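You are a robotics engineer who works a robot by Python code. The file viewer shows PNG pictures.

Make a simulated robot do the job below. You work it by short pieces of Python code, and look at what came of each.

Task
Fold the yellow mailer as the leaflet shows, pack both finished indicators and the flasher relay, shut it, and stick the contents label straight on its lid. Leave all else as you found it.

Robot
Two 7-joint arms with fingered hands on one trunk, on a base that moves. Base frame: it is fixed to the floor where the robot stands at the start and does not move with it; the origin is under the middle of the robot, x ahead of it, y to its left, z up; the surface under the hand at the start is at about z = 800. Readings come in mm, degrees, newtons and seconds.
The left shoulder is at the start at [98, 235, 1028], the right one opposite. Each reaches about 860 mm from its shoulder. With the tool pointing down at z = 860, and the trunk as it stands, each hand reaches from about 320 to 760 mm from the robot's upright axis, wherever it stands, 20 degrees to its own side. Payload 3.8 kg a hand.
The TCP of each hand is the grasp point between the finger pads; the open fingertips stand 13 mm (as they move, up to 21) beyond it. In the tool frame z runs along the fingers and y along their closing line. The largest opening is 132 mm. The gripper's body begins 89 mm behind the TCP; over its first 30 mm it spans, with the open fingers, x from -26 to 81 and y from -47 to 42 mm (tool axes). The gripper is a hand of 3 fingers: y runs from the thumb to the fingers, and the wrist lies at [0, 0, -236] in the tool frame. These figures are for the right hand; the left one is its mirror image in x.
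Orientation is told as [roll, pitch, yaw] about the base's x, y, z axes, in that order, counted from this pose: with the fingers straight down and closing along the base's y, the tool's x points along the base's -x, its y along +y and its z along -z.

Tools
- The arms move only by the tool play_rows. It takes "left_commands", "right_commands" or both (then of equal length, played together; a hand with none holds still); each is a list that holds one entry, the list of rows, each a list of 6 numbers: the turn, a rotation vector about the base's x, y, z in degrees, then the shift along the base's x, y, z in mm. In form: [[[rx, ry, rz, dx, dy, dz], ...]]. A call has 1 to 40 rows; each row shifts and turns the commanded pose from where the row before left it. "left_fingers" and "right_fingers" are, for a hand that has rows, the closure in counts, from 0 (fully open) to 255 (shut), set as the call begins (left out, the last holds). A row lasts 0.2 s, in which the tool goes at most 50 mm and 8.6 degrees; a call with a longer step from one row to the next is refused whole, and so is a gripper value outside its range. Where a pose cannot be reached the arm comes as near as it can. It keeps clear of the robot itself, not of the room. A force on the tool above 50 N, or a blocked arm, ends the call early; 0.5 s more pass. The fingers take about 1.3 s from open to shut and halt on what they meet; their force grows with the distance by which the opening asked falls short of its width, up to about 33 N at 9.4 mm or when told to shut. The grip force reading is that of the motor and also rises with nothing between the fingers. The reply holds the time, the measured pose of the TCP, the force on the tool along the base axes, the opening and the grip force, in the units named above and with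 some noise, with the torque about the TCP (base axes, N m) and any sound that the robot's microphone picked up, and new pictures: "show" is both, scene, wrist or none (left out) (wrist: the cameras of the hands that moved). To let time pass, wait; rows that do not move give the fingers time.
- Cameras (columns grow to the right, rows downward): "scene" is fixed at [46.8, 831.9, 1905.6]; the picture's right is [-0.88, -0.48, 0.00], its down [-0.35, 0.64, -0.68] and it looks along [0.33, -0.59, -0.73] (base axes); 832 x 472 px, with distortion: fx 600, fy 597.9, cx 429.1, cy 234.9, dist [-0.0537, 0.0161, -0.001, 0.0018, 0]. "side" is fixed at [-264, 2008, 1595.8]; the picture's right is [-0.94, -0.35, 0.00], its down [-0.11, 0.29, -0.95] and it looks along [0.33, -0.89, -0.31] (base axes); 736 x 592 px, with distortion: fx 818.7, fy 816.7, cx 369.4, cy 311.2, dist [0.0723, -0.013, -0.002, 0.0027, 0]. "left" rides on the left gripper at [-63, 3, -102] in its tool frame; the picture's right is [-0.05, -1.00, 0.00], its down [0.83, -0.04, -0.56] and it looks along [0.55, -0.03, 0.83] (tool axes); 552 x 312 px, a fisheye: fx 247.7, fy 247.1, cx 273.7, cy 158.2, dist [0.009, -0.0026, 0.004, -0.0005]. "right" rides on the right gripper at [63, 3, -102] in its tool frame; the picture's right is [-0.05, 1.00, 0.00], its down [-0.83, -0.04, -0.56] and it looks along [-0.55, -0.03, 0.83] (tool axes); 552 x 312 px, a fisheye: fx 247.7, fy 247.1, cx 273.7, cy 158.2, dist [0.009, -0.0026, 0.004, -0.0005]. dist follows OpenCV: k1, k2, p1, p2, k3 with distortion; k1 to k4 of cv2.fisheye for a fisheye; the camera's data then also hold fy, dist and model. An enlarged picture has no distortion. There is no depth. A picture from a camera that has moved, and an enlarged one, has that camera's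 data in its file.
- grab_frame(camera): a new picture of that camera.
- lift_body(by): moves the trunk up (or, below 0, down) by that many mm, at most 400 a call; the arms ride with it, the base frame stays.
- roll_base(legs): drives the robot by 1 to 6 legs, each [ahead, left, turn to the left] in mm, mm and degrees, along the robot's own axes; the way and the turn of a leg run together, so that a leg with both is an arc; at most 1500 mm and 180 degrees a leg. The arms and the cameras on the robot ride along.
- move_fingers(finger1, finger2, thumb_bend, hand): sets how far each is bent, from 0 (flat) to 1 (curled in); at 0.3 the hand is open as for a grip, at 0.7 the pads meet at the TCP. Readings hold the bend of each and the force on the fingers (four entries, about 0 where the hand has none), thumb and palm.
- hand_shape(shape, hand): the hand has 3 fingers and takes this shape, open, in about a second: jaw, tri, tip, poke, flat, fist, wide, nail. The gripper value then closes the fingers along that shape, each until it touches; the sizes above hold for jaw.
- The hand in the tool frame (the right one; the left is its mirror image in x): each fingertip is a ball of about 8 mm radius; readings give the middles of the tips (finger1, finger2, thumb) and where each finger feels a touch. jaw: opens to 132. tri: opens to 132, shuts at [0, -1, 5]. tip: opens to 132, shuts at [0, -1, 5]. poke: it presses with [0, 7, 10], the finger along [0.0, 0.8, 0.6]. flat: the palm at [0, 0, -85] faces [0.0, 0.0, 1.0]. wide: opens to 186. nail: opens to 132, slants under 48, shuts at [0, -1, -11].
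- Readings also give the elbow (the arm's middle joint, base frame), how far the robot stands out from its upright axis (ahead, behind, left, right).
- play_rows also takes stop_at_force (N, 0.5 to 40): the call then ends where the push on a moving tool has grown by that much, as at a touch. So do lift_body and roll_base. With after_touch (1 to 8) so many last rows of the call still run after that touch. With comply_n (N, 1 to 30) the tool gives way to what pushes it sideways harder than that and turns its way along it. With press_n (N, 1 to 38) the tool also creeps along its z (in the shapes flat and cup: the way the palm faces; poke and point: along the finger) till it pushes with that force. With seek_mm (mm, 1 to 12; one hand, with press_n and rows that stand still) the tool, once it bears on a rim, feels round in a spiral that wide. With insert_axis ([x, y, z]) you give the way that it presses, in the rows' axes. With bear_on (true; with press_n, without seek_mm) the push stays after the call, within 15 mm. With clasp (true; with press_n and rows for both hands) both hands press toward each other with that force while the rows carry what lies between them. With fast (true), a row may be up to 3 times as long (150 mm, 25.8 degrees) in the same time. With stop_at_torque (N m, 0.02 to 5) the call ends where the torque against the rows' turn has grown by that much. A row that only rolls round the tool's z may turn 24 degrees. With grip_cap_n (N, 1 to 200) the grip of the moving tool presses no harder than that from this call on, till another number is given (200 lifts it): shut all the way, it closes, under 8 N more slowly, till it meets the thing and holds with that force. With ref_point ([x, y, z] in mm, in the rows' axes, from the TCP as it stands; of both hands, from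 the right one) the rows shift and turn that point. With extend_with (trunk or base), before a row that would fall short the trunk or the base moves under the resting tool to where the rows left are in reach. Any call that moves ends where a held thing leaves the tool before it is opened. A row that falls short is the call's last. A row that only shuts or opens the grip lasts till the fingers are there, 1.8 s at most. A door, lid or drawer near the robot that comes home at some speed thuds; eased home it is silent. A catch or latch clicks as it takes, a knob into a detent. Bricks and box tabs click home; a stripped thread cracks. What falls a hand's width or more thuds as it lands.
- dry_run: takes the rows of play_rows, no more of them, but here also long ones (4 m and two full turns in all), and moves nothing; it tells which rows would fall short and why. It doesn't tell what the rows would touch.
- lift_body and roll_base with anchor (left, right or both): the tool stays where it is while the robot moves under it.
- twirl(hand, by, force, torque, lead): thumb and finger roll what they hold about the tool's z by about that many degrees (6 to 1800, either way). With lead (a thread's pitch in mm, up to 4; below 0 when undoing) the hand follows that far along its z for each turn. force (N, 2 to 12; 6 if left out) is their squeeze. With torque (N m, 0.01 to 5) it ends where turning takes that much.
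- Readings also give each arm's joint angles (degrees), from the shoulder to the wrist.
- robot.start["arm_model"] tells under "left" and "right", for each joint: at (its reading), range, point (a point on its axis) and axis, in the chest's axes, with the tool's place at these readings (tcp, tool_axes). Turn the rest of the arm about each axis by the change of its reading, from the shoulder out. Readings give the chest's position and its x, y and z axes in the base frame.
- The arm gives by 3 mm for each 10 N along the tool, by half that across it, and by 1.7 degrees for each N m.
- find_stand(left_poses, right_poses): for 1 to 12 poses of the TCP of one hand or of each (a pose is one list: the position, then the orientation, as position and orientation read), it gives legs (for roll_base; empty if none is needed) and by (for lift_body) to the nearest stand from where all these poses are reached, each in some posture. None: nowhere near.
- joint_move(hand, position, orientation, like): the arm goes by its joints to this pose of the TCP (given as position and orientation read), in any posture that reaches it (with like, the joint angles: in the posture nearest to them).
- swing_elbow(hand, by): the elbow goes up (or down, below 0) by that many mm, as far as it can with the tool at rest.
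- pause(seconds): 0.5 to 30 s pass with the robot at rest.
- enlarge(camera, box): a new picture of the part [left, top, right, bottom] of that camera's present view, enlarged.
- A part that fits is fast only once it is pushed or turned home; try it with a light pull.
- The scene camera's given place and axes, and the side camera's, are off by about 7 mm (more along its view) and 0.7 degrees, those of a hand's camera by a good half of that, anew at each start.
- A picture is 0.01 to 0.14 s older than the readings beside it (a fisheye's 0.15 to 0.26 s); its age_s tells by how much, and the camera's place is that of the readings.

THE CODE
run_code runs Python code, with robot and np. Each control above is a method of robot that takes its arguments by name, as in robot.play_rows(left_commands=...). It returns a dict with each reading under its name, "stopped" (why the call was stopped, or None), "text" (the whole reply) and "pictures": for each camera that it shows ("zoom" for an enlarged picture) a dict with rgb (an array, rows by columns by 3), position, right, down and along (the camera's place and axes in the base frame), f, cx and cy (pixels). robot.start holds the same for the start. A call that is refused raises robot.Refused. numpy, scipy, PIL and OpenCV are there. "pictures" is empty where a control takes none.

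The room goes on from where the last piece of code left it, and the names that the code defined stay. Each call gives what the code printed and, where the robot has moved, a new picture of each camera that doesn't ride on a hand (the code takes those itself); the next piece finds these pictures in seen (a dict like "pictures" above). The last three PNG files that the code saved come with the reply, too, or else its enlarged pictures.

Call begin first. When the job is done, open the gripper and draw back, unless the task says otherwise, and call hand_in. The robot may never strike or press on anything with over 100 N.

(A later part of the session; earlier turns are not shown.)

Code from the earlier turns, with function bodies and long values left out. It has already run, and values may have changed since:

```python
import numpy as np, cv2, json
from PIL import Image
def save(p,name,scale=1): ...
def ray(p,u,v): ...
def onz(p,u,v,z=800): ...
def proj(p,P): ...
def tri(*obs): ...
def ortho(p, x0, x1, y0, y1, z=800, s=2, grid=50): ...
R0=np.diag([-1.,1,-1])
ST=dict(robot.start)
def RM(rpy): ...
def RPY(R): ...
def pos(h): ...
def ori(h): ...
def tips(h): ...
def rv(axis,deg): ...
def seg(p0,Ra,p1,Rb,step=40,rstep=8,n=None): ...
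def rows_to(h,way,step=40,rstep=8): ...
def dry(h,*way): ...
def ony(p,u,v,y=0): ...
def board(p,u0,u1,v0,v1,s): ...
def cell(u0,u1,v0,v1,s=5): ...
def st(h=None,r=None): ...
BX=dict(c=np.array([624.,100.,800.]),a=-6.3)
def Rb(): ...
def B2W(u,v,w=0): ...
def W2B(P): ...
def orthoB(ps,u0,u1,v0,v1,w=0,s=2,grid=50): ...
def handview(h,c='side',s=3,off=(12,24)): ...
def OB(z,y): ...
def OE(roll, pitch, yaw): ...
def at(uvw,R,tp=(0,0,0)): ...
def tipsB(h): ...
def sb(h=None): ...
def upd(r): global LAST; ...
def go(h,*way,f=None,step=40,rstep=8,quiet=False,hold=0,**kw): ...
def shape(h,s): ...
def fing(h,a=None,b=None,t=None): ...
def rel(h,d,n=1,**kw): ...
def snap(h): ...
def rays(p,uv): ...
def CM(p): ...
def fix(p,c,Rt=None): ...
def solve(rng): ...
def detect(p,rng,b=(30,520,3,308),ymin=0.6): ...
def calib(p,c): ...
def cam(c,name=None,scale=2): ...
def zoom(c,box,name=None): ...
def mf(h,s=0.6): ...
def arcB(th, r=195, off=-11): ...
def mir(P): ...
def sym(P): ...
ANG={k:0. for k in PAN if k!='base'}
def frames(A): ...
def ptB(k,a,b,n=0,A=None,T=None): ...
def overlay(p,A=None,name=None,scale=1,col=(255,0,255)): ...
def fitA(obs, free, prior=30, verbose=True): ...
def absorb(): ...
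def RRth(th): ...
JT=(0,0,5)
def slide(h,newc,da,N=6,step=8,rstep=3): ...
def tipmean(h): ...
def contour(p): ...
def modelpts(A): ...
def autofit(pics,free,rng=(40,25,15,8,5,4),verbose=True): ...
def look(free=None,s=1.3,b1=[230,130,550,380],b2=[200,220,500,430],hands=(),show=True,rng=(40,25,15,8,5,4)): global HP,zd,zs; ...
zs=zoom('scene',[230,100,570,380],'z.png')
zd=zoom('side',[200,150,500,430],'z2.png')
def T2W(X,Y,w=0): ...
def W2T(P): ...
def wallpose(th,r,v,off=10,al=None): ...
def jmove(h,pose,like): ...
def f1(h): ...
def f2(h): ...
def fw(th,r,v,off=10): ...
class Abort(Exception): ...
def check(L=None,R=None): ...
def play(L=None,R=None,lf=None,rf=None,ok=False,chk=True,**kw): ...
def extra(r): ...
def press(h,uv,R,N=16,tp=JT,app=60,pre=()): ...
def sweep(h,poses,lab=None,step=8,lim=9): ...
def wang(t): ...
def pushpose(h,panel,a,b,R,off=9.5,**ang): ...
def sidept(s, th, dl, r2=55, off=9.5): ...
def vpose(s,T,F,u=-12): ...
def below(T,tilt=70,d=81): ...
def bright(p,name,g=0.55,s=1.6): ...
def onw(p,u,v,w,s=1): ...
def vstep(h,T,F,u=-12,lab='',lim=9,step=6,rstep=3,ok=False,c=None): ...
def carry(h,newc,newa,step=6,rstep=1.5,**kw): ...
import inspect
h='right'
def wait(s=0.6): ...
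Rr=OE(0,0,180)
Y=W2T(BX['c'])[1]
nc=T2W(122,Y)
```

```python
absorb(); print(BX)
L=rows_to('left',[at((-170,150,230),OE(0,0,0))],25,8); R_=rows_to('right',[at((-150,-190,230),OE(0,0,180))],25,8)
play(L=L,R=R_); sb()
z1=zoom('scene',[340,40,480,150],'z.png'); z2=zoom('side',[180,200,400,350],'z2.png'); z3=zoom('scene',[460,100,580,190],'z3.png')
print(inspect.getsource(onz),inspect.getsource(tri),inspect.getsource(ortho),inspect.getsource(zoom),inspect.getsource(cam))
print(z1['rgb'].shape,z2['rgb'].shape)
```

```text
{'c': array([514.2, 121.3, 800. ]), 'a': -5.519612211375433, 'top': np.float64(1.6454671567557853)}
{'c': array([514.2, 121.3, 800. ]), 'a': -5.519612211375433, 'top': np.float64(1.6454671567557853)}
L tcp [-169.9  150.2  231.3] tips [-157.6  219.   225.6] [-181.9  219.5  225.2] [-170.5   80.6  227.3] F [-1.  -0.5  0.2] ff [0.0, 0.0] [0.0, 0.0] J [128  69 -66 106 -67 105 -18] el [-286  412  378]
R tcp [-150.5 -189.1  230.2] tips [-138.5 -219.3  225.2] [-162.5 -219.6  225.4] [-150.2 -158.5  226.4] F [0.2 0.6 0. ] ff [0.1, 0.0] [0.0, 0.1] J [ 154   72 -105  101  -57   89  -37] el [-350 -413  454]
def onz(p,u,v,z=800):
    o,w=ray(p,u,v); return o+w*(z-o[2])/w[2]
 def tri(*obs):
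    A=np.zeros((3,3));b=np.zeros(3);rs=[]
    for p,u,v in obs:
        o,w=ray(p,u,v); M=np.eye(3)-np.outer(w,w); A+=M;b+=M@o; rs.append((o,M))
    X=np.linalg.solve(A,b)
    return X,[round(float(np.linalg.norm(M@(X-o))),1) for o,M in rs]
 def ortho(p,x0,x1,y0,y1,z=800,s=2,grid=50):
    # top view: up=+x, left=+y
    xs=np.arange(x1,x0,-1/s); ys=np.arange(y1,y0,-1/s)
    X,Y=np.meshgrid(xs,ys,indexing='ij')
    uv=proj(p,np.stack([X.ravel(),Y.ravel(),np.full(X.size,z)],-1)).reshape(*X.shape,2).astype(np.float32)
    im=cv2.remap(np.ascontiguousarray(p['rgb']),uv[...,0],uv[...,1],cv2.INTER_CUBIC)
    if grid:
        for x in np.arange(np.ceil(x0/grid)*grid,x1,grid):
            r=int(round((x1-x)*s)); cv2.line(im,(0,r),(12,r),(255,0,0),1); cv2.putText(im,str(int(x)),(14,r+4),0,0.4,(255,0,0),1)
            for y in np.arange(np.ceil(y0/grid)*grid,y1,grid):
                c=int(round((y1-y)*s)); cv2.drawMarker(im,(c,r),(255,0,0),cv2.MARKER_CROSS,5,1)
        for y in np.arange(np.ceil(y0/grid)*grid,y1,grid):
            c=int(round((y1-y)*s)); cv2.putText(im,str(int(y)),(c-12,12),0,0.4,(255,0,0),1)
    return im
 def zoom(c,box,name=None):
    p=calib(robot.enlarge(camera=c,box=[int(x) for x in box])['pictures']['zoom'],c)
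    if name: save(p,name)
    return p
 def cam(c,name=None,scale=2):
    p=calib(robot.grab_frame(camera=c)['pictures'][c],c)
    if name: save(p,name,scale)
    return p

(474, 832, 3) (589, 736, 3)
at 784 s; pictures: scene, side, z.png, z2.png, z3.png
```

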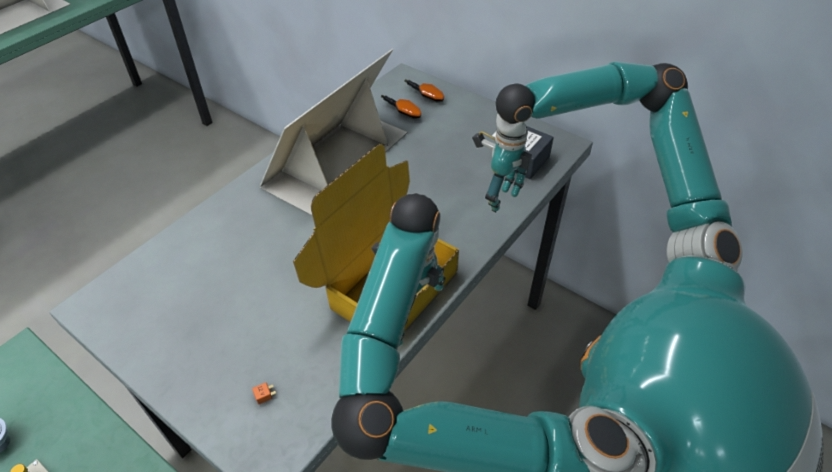

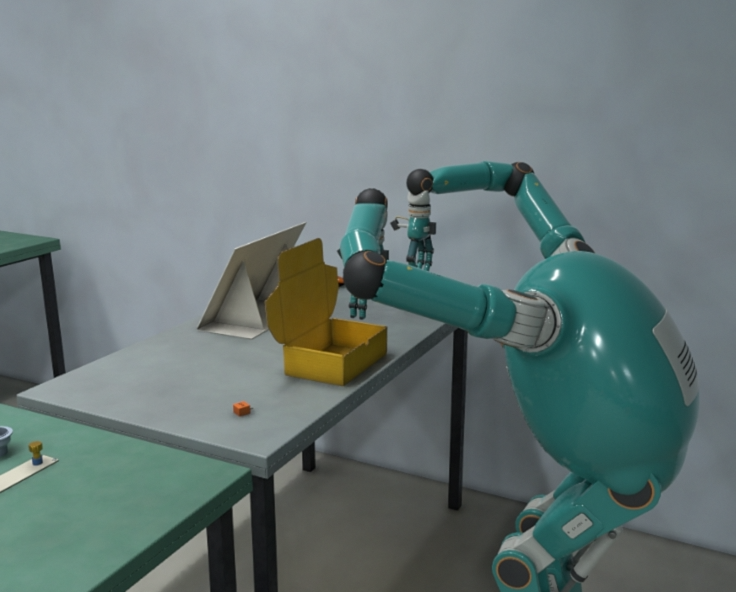

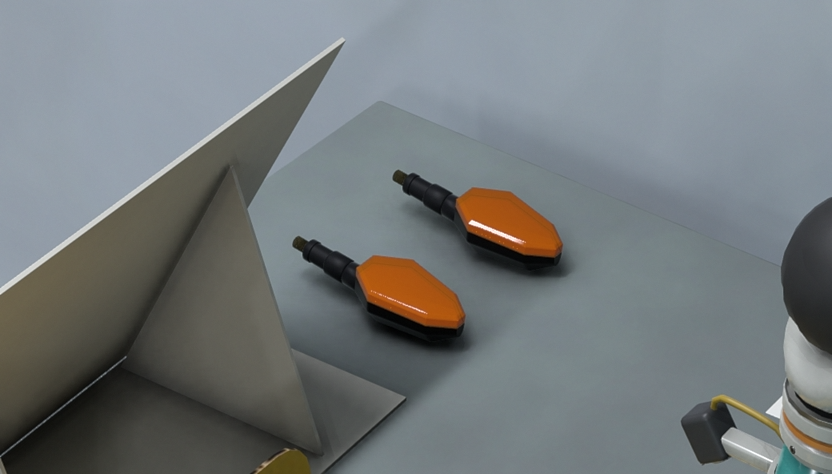

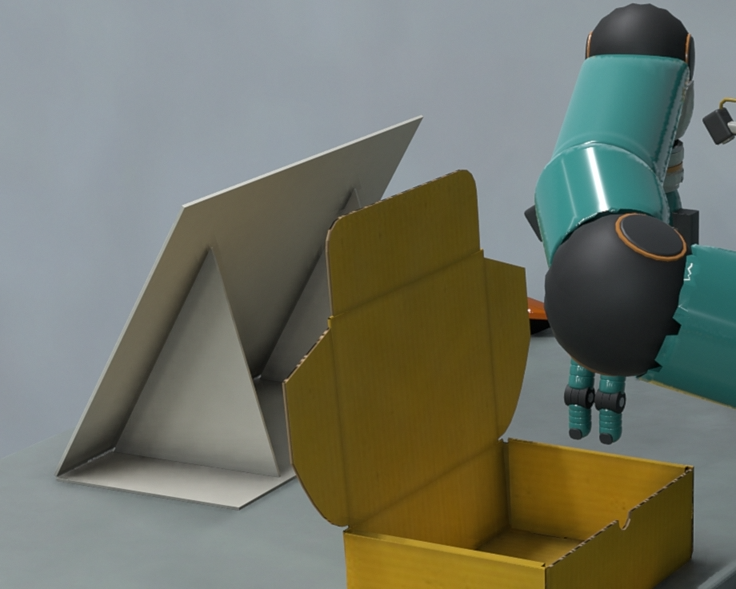

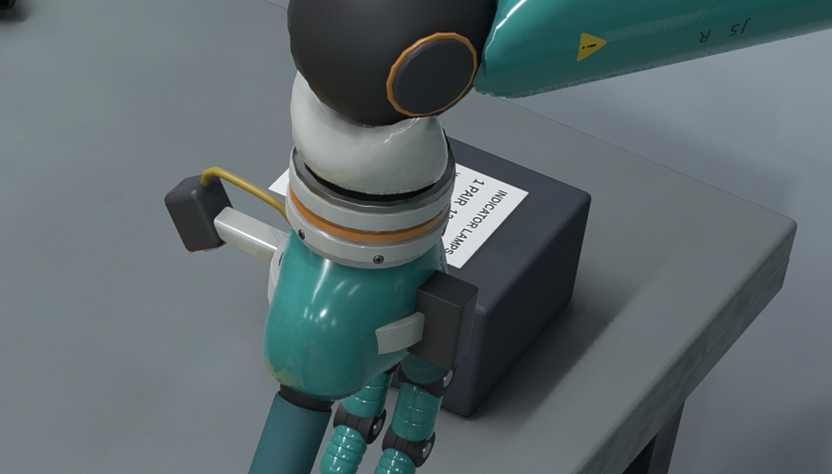

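```python
print('stand top right',tri((z1,343,39),(z2,422,117)))
print('stand base corner',onz(z1,406,398,803),onz(z1,291,349,803))
for nm,pts in (('I1',[(297,242,818),(464,322,818),(413,259,826),(370,256,826),(366,298,826),(425,324,826),(460,322,826)]),('I2',[(398,176,818),(561,252,818),(511,191,826),(470,187,826),(466,230,826),(523,252,826)])):
    print(nm,[onz(z1,u,v,z).round(0).tolist() for u,v,z in pts])
Image.fromarray(ortho(z1,700,1000,-680,-380,z=820,s=2.5)).save('o.png')
def WE(roll,pitch,yaw): return rv([1,0,0],roll)@rv([0,1,0],pitch)@rv([0,0,1],yaw)@R0
def WY(pitch,yaw,head):  # pitch about the horizontal axis square to 'head'
    return rv([0,0,1],head)@rv([0,1,0],pitch)@rv([0,0,1],yaw)@R0
for pt in (0,-15,-25):
    R=WY(pt,180,-7)
    ps=[[840,-474,816,*RPY(R)],[822,-586,816,*RPY(R)],[800,-474,950,*RPY(R)]]
    r=robot.find_stand(right_poses=[list(map(float,p)) for p in ps]); print(pt,R[:,2].round(2),r['text'][:300])
print(ST['stands out'],ST['chest position'],ST['chest axes'])
```

```text
stand top right (array([ 834.9, -399.6, 1057.7]), [0.7, 0.7])
stand base corner [ 788.1 -389.7  803. ] [ 887.  -396.9  803. ]
I1 [[941.0, -492.0, 818.0], [787.0, -468.0, 818.0], [851.0, -506.0, 826.0], [880.0, -494.0, 826.0], [856.0, -448.0, 826.0], [804.0, -443.0, 826.0], [784.0, -457.0, 826.0]]
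I2 [[922.0, -603.0, 818.0], [769.0, -578.0, 818.0], [833.0, -618.0, 826.0], [862.0, -607.0, 826.0], [836.0, -557.0, 826.0], [787.0, -554.0, 826.0]]
0 [ 0.  0. -1.] legs: [[375.0, -300.0, 0.0], [0.0, 0.0, 30.0]]
by: 0.0
-15 [ 0.3 -0.  -1. ] legs: [[375.0, -225.0, 0.0], [0.0, 0.0, 15.0]]
by: 0.0
-25 [ 0.4 -0.1 -0.9] legs: [[375.0, -225.0, 0.0]]
by: 0.0
[571.0, 280.0, 482.0, 487.0] [-68.8, 180.5, 1062.6] [[0.8777, -0.1037, -0.4679], [0.1173, 0.9931, -0.0001], [0.4647, -0.0548, 0.8838]]
at 784 s; pictures: scene, side, o.png
```

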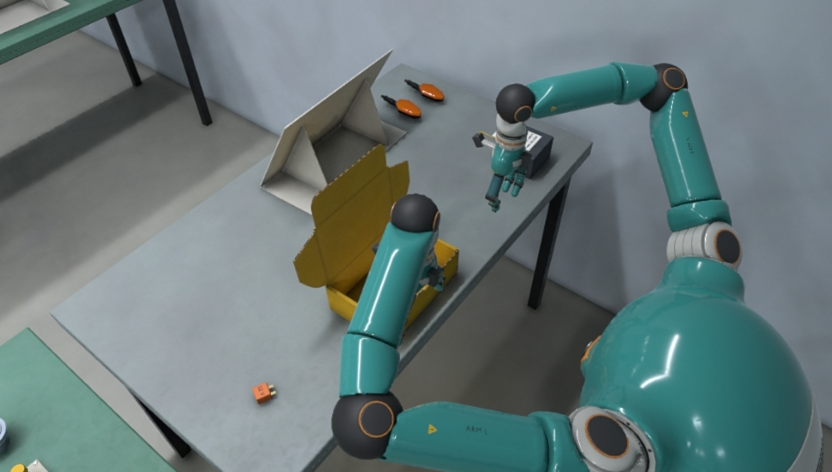

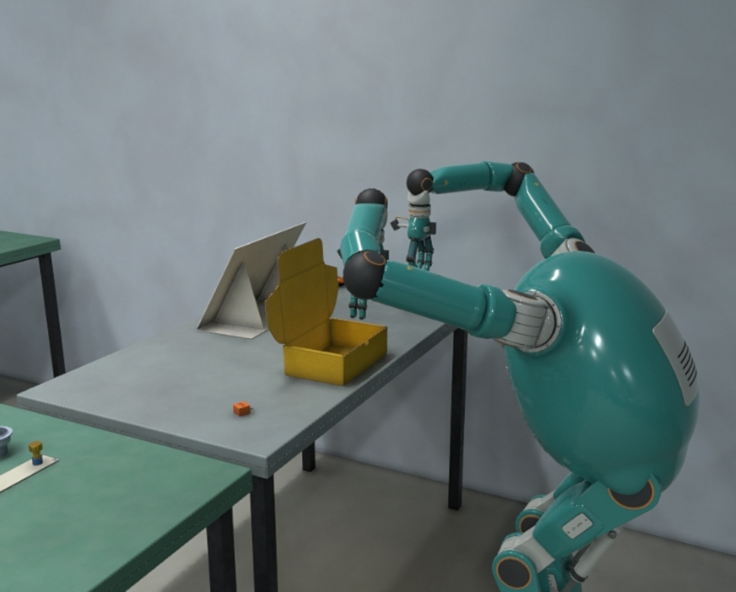

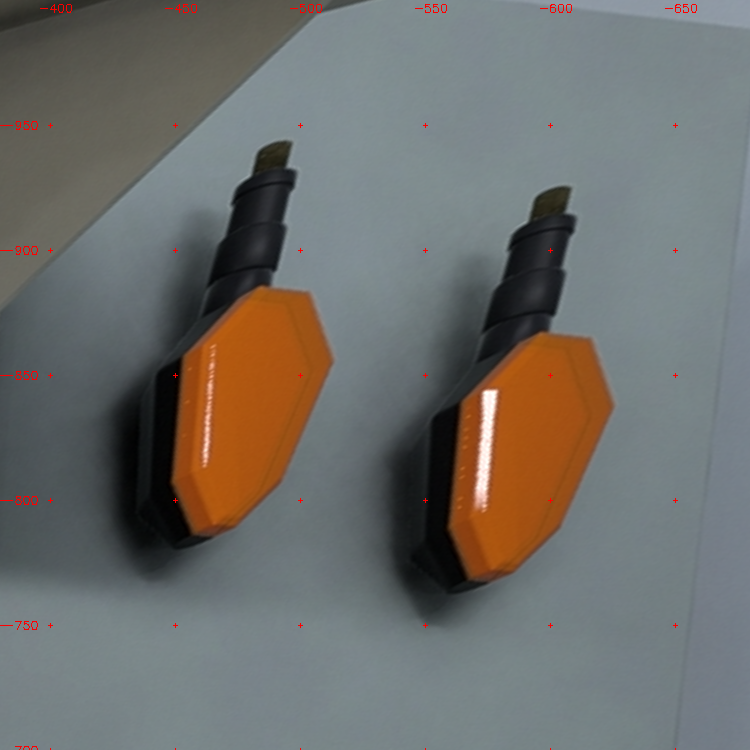

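```python
def base(): return ST['robot x, y, heading']
def RP(a,l,z):
    x,y,hd=base(); return np.array([x,y,0])+rv([0,0,1],hd)@np.array([a,l,z])
def RO(pitch,yaw,roll=0): return rv([0,0,1],base()[2])@rv([1,0,0],roll)@rv([0,1,0],pitch)@rv([0,0,1],yaw)@R0
wl=[(RP(380,330,1030),RO(0,10)),(RP(300,520,980),RO(0,35))]
wr=[(RP(430,-290,1030),RO(0,175))]
L=rows_to('left',wl,30,8); R_=rows_to('right',wr,30,8)
play(L=L,R=R_); sb(); print(ST['stands out'])
r=upd(robot.roll_base(legs=[[0,-247,0],[260,0,0],[0,0,20]])); extra(r)
print(base(),W2T(np.array([*base()[:2],800])),ST['stands out']); sb()
```

```text
L tcp [-322.4  519.4  179.7] tips [-351.4  583.1  174.7] [-371.7  569.7  174.6] [-283.5  461.9  174.9] F [-0.3 -0.3 -0.3] ff [0.0, 0.1] [0.1, 0.0] J [114 136 -77 115 -69  98 -47] el [-614  536  361]
R tcp [-207.2 -290.3  230.1] tips [-198.6 -321.6  225.1] [-222.5 -319.2  225.3] [-203.6 -259.8  226.3] F [ 0.6 -0.  -0.7] ff [0.0, 0.0] [0.0, 0.1] J [ 153   92 -102  113  -62   97  -36] el [-419 -495  419]
[517.0, 280.0, 603.0, 569.0]
[111.5, -87.6, 13.1] [-254.4 -250.2    0. ] [517.0, 280.0, 603.0, 569.0]
L tcp [-263.6  342.2  180. ] tips [-312.4  392.4  174.9] [-327.   373.   174.7] [-207.5  301.2  175.3] F [-1.3  0.8  0.9] ff [0.1, 0.0] [0.0, 0.0] J [114 136 -77 115 -69  98 -47] el [-544  259  363]
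R tcp [ 121.1 -383.6  230.2] tips [ 139.8 -410.1  225.1] [ 116.5 -416.   225.3] [ 114.2 -353.7  226.5] F [ 0.2  0.8 -0.8] ff [0.1, 0.0] [0.0, 0.0] J [ 153   92 -102  113  -62   97  -36] el [ -16 -646  418]
at 793 s; pictures: scene, side
```

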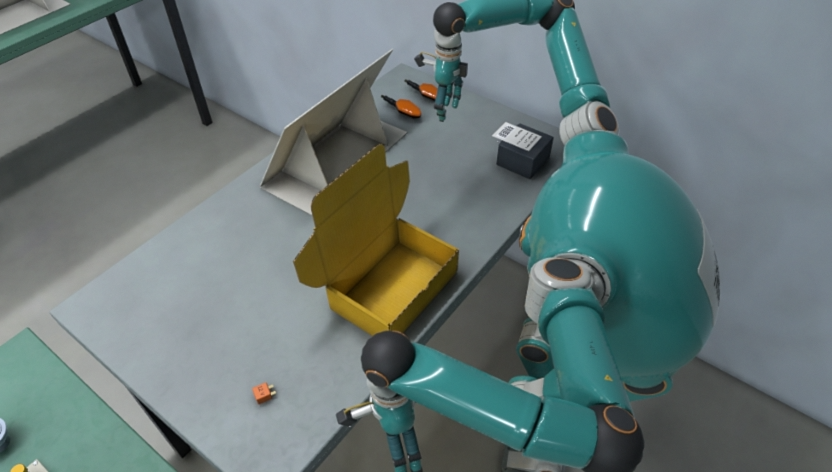

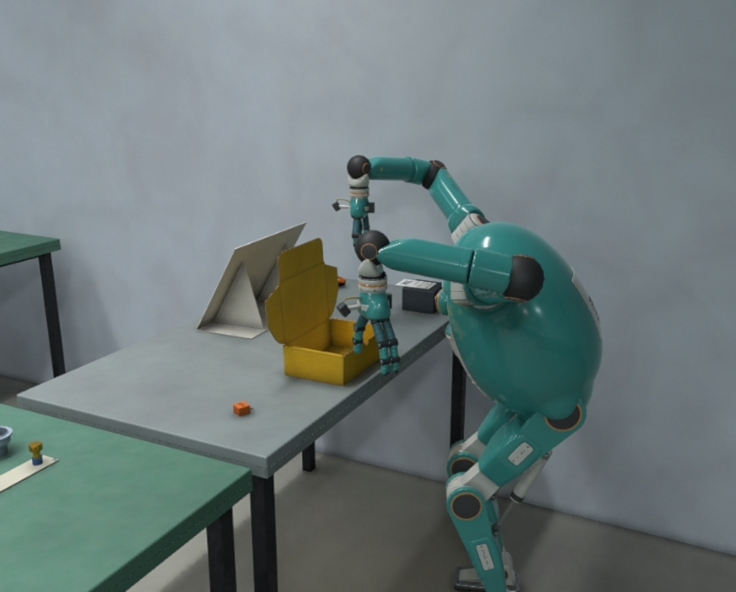

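```python
Ri=WY(-18,180,-13)
go('right',(np.array([660,-520,1010.]),WY(-10,180,-5)),(np.array([775,-545,920.]),Ri),f=60,step=25,stop_at_force=8)
wait(0.6)
pr=cam('right','r.png'); z1=zoom('scene',[340,10,520,150],'z.png')
Image.fromarray(np.hstack([ortho(pr,700,1000,-680,-380,z=z,s=2.2) for z in (815,828)])).save('o.png')
print(pos('right'))
```

```text
R tcp [ 323.1 -636.3  120. ] tips [ 328.9 -695.2  119.1] [ 306.3 -693.8  110.8] [ 332.2 -578.8  115.5] F [0.1 0.  0.5] ff [0.0, 0.0] [0.1, 0.0] J [ 131  104 -109   81  -82   69  -62] el [ -40 -693  362]
[ 774.5 -543.1  919.6]
at 810 s; pictures: scene, side, r.png, z.png, o.png
```

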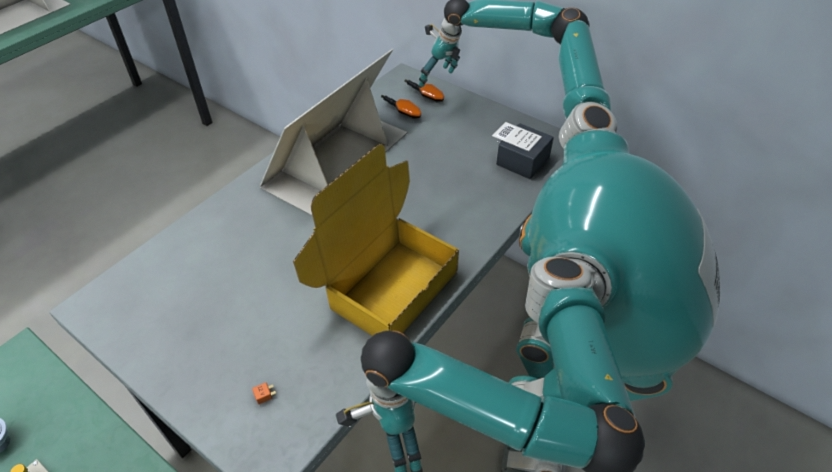

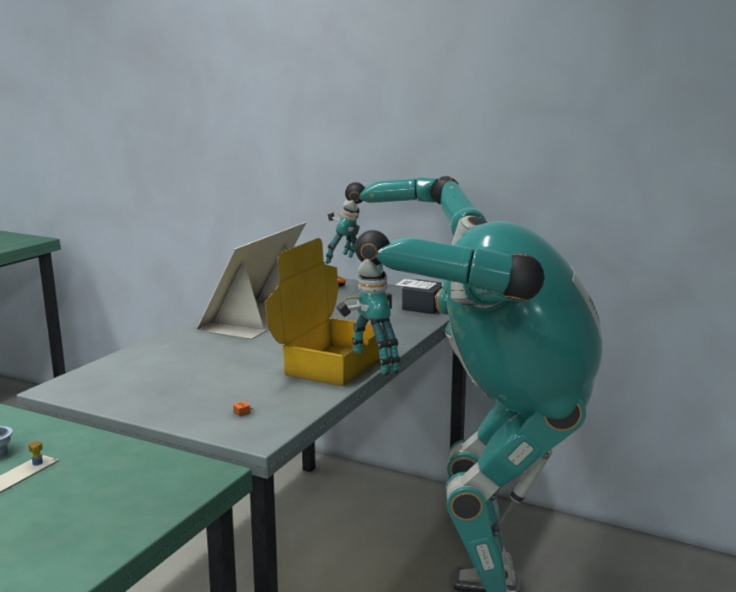

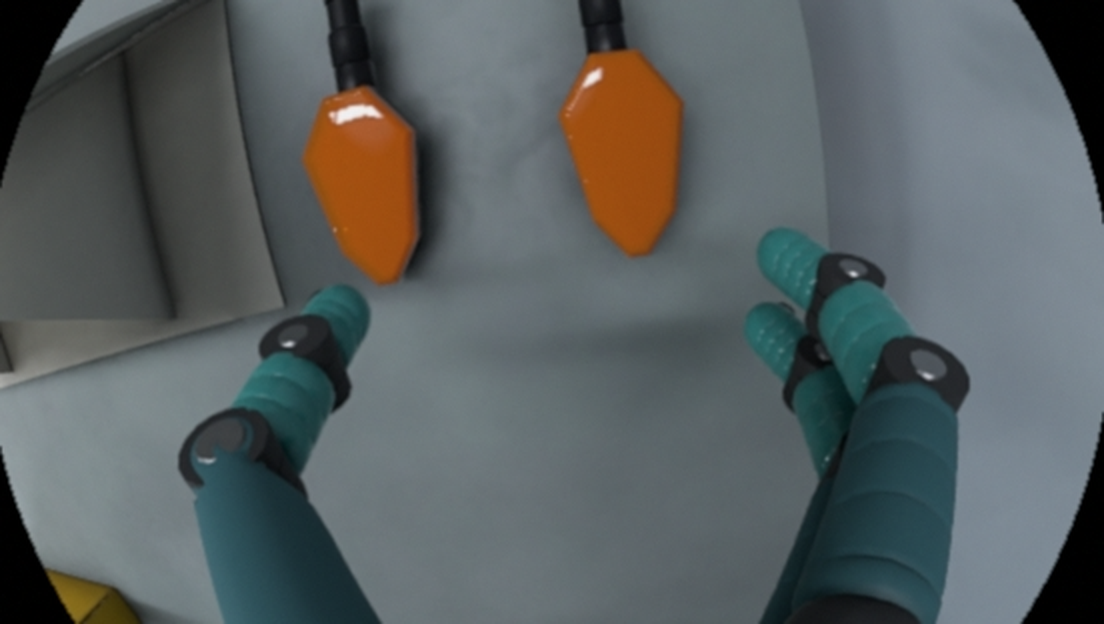

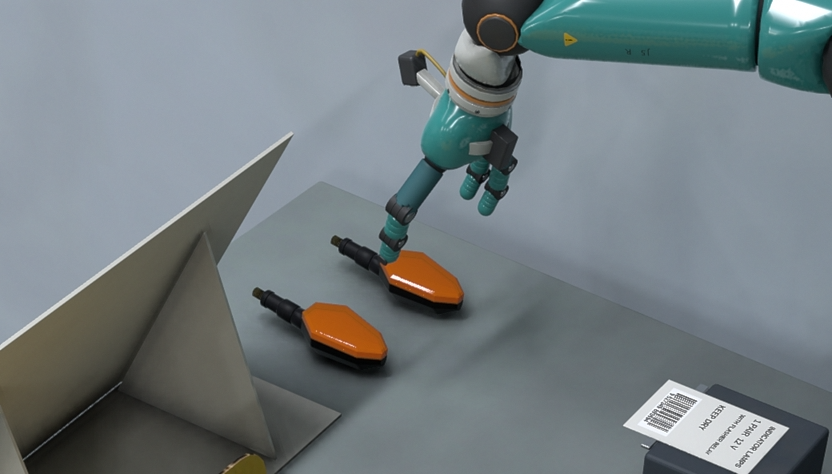

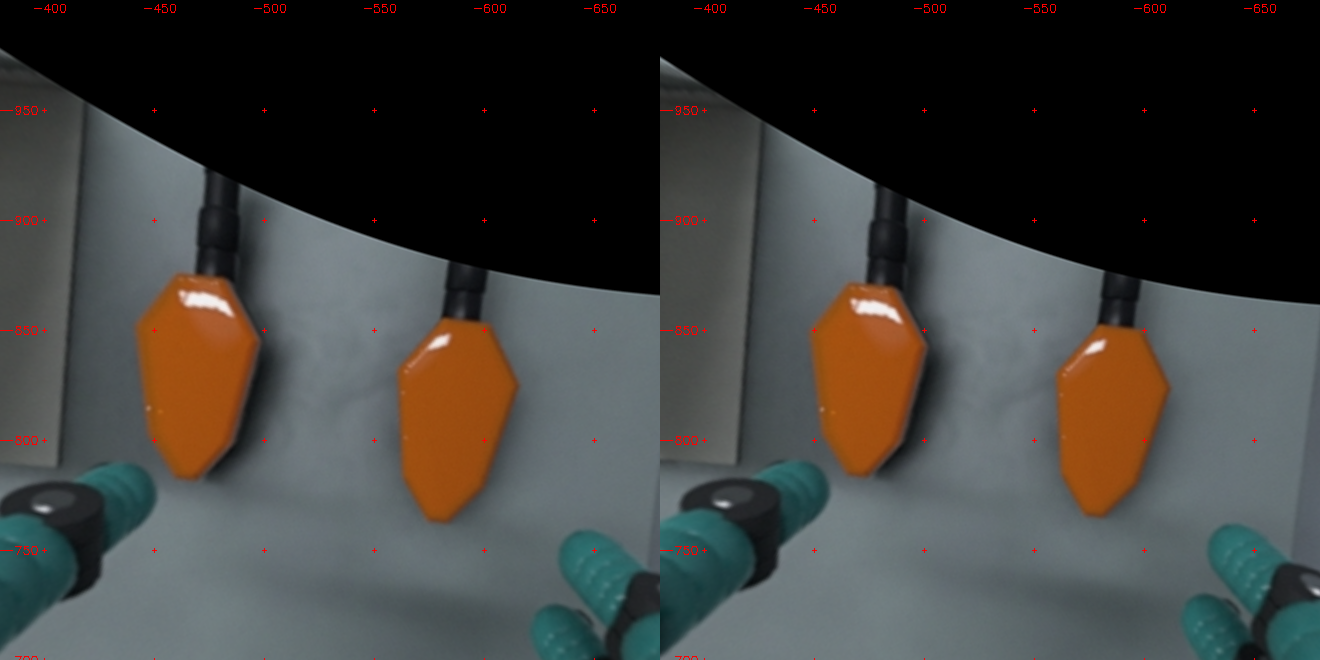

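```python
Ri=WY(-12,180,-6.6)
g1=np.array([826.,-473.5,814.]); g2=np.array([810.,-583.7,814.])
def atw(p,R,tp=JT): return (np.array(p,float)-R@np.array(tp,float),R)
ax=Ri[:,2]
try:
    check(R=rows_to('right',[atw(g2-ax*80,Ri),atw(g2,Ri)],25,8)); print('g2 ok')
except Exception as e: print(e)
go('right',atw(g1-ax*90,Ri),f=118,step=20,stop_at_force=6)
go('right',atw(g1-ax*35,Ri),step=12,stop_at_force=4); wait(0.5)
pr=cam('right','r.png'); z1=zoom('scene',[340,10,520,150],'z.png')
Image.fromarray(np.hstack([ortho(pr,760,920,-560,-400,z=z,s=3.5) for z in (815,828)])).save('o.png')
print(pos('right'),tips('right'))
```

```text
g2 ok
R tcp [ 348.4 -562.8  108.3] tips [ 359.6 -606.1  106. ] [ 336.7 -605.7  100.1] [ 350.6 -518.9  104.8] F [ 1.   0.3 -0.1] ff [0.1, 0.0] [0.1, 0.0] J [ 130   91 -111   72  -73   71  -66] el [  12 -646  370]
R tcp [ 358.8 -561.    51.6] tips [ 370.1 -604.3   49.4] [ 347.2 -603.9   43.6] [ 361.  -517.1   47.9] F [-0.4  0.3  0.8] ff [0.0, 0.0] [0.0, 0.0] J [ 122   88 -111   69  -71   64  -67] el [  28 -635  348]
[ 817.4 -471.6  851.9] [[ 824.4 -515.8  849.7]
 [ 801.7 -513.2  843.9]
 [ 823.7 -428.1  848.2]]
at 817 s; pictures: scene, side, r.png, z.png, o.png
```

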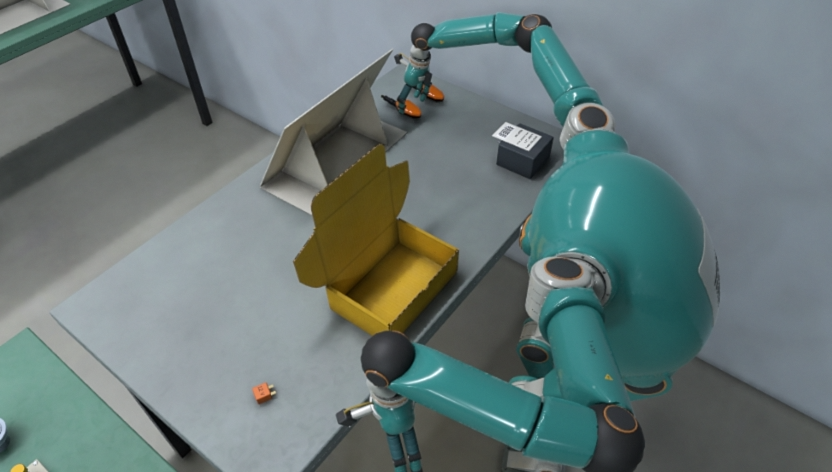

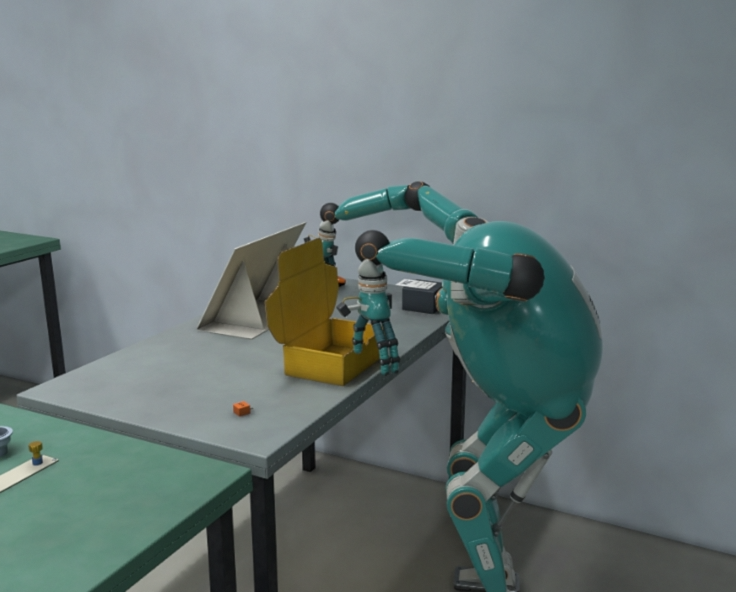

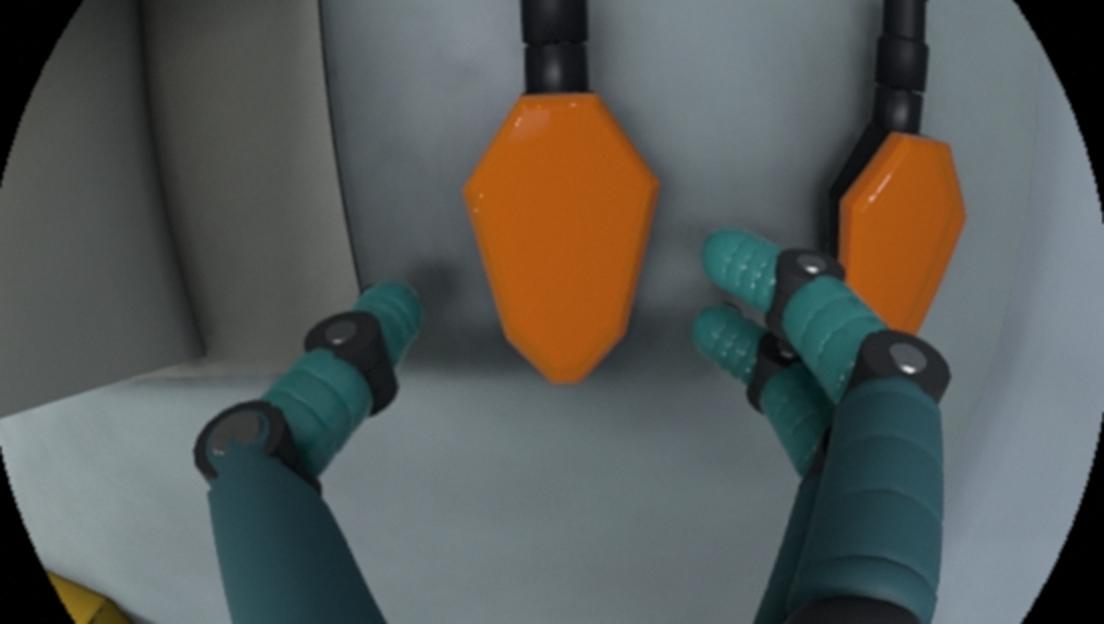

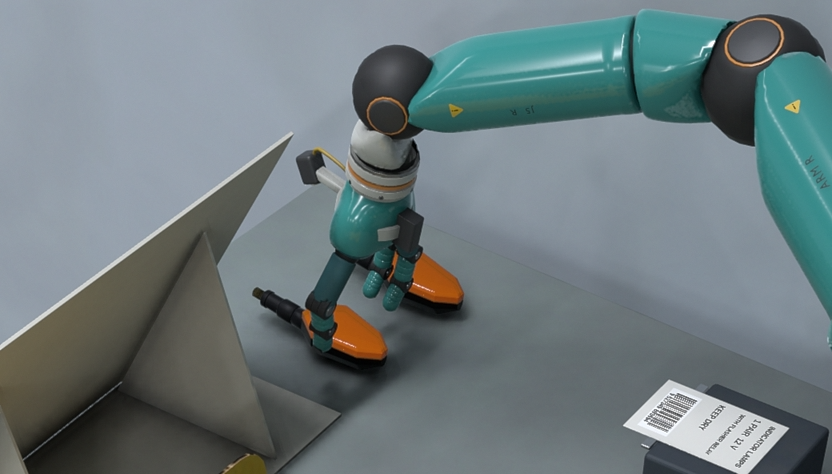

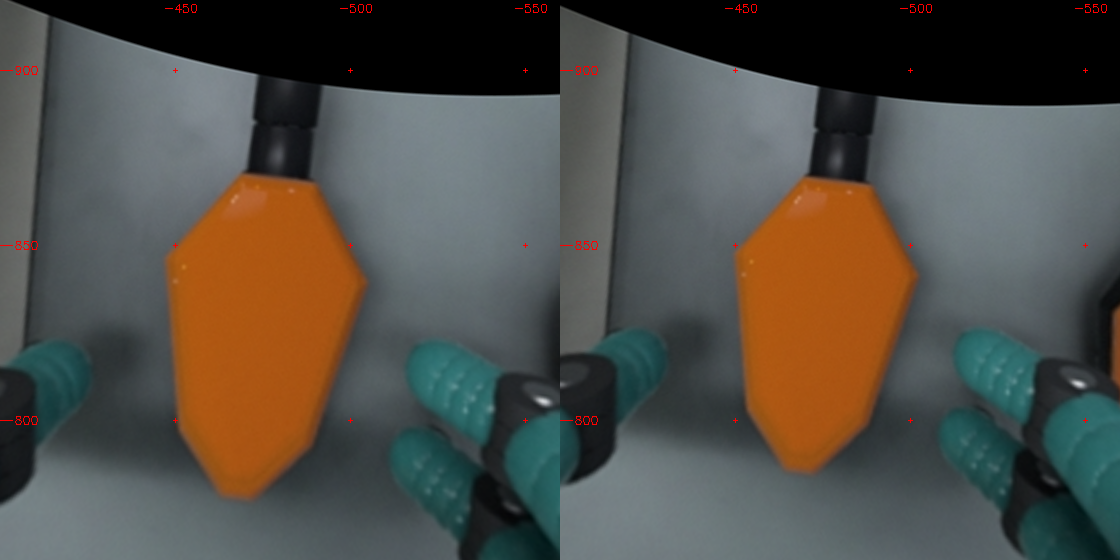

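```python
g1=np.array([827.,-474.3,816.]); g2=np.array([811.,-584.2,816.])
go('right',atw(g1,Ri),step=8,stop_at_force=4)
rel('right',(0,0,0),1,f=255,grip_cap_n=12,ok=True); wait(0.5)
print(ST['right_grip_width'],ST['right_gripper_force'],ST['right_finger forces'],ST['right_touch'])
go('right',atw(g1+np.array([0,0,30]),Ri),step=8); print(mf('right',1.0),ST['right_grip_width'])
pr=cam('right','r.png'); z1=zoom('scene',[340,10,520,150],'z.png')
```

```text
R tcp [ 367.9 -562.5   22.5] tips [ 379.2 -605.8   20.2] [ 356.3 -605.4   14.4] [ 370.  -518.6   18.9] F [ 0.7  0.4 -0.8] ff [0.1, 0.0] [0.0, 0.1] J [ 117   85 -110   66  -70   61  -69] el [  38 -624  335]
R tcp [ 367.9 -562.6   22.5] tips [ 380.3 -592.8   19.9] [ 356.1 -587.7   14.3] [ 369.3 -533.2   18.9] F [-0.1 -0.1  0.1] ff [1.7, 1.9] [3.9, 0.0] J [ 117   85 -110   66  -70   60  -69] el [  38 -628  338]
39.0 12.0 [6.1, 5.0, 0.1, 0.0, 11.5, 0.1] [[12.5, 24.0, 4.9], [-9.0, 20.4, 4.4], [0.7, -22.5, 3.9]]
R tcp [ 367.3 -562.    49.3] tips [ 379.4 -592.3   46.8] [ 355.3 -586.3   42.4] [ 368.7 -533.5   45.5] F [ 0.2 -0.2  0. ] ff [6.0, 5.3] [11.4, 0.0] J [ 122   86 -111   66  -70   64  -69] el [  34 -631  346]
[-0.2 -0.2 -0.3] 39.1
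at 823 s; pictures: scene, side, r.png, z.png
```

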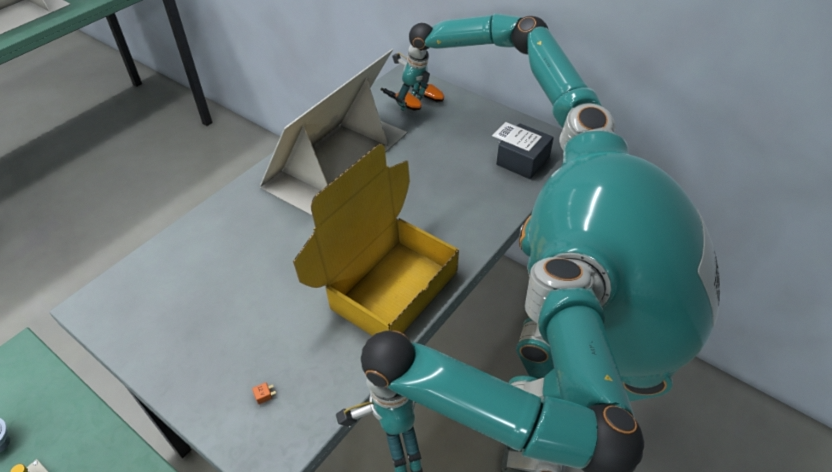

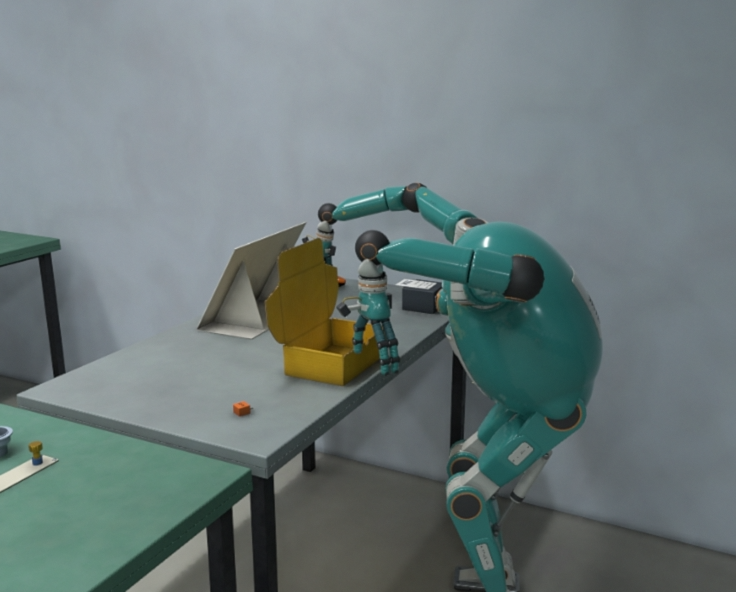

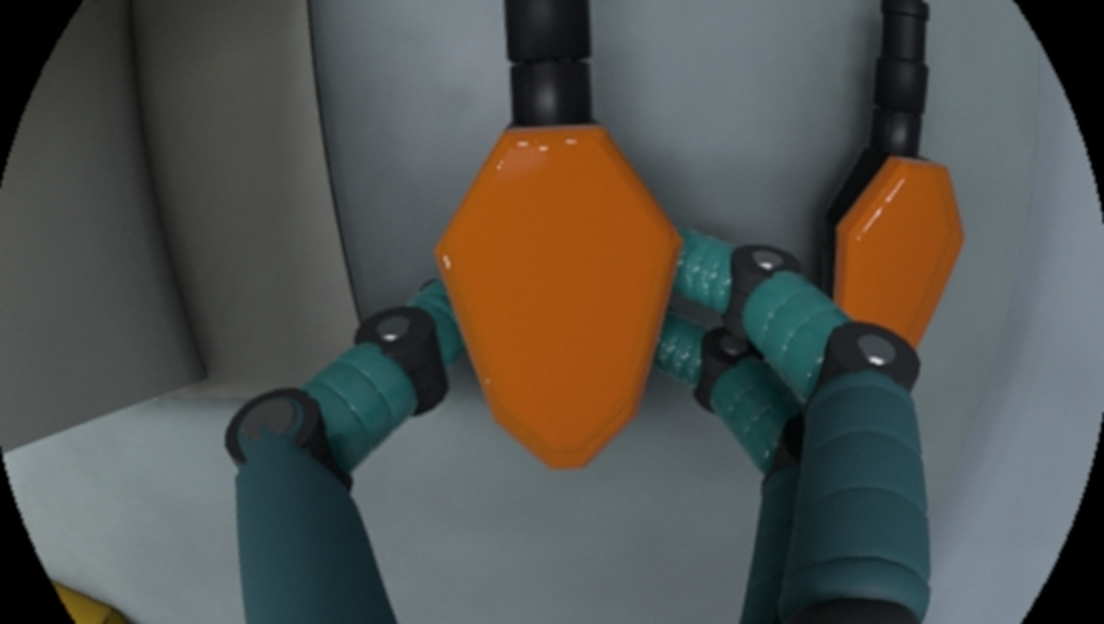

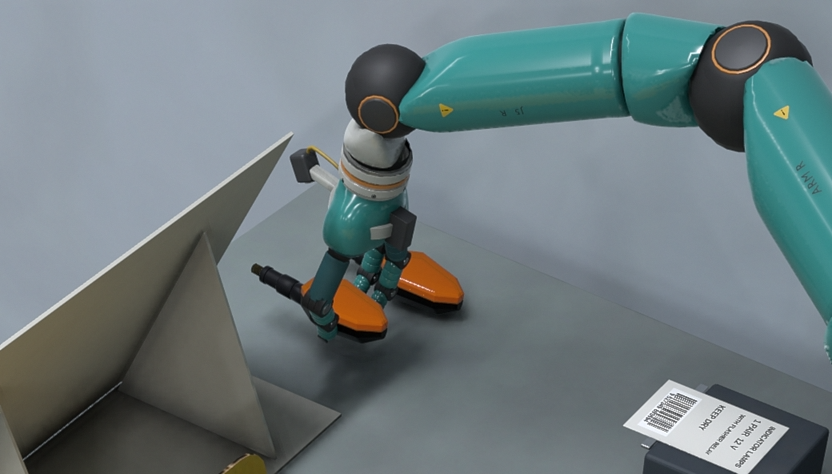

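```python
go('right',atw([790,-485,900],Ri),atw([650,-420,960],WY(-12,180,8)),step=25)
r=upd(robot.roll_base(legs=[[-200,180,0]])); extra(r); print(base())
Rp=WY(-12,180,BX['a']+30)
go('right',at((-45,-250,160),Rp,JT),at((-35,34,140),Rp,JT),step=25,stop_at_force=8)
print(ST['right_grip_width'])
ANG.update(du=0,dv=0,rz=0)
look(['du','dv','rz'],b1=[270,110,520,360],b2=[250,220,450,420],hands=('right',))
A0=dict(ANG)
autofit(HP,['du','dv','rz'],(15,8,5,4)); A1=dict(ANG)
Image.fromarray(overlay(HP[0],scale=2)).save('h.png')
```

```text
R tcp [ 186.4 -526.1  165.5] tips [ 206.  -552.2  163.2] [ 181.3 -552.7  158.5] [ 180.4 -498.2  161.6] F [-0.1 -0.1 -0.9] ff [5.9, 4.9] [11.1, 0.0] J [138 115 -98 114 -80  86 -59] el [ -91 -726  354]
[-124.2, 41.8, 12.8]
R tcp [-36.3  33.  146. ] tips [-11.   15.2 143.2] [-34.    6.  138.9] [-50.1  58.9 142.3] F [ 0.2 -0.2 -0.8] ff [7.0, 3.8] [11.3, 0.1] J [136  42 -95  76 -75  77 -41] el [-167 -274  391]
38.4
{'du': 1.1, 'dv': 1.8, 'rz': 0.3} n [(527, 721), (555, 627), (522, 652)] rms 1.56
{'du': 3.4, 'dv': 0.2, 'rz': -0.4} n [(537, 652)] rms 0.77
at 847 s; pictures: scene, side, z.png, z2.png, h.png
```

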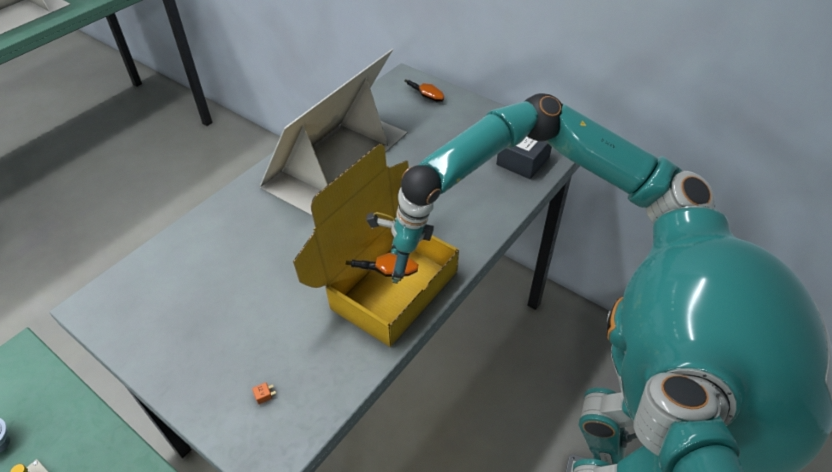

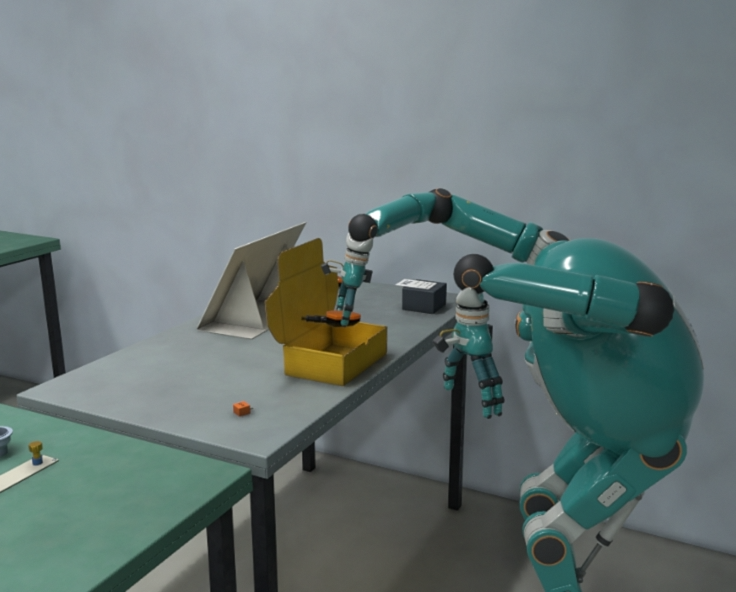

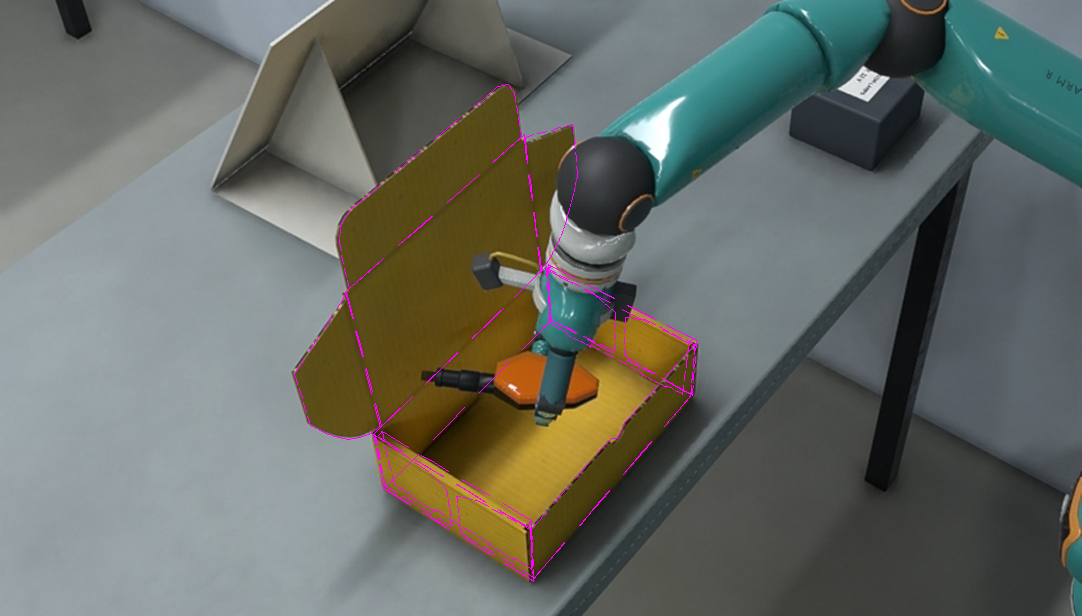

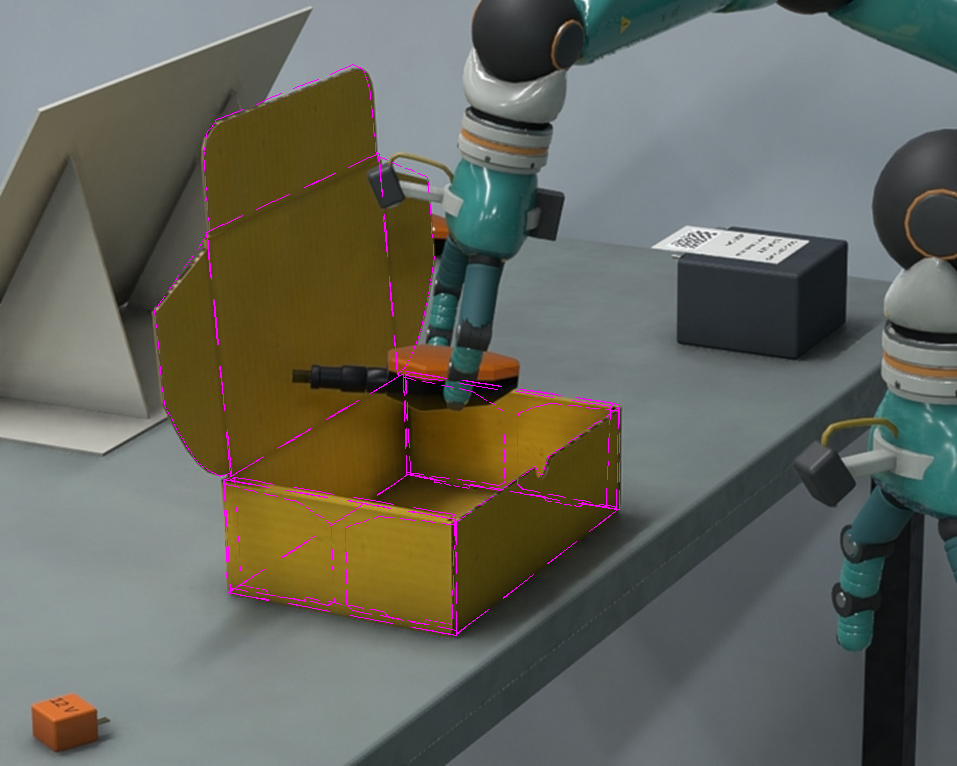

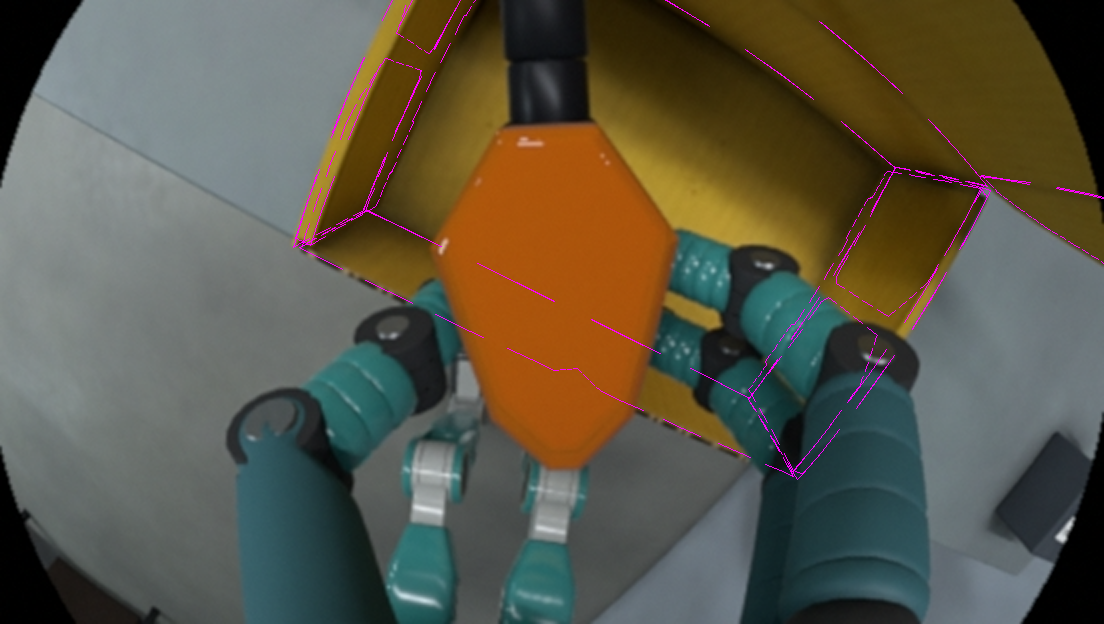

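```python
ANG.update(du=0,dv=0,rz=0)
for nm,a,b in (('tip',(422,376),(292,376)),('end',(598,385),(519,370))):
    X,e=tri((zs,a[0]/1.3,a[1]/1.3),(zd,b[0]/1.3,b[1]/1.3)); print(nm,W2B(X).round(1),e)
```

```text
tip [ 53.7  92.6 145.5] [0.2, 0.2]
end [-73.   13.7 144.5] [0.6, 0.6]
at 847 s; pictures: none, as the robot has not moved
```

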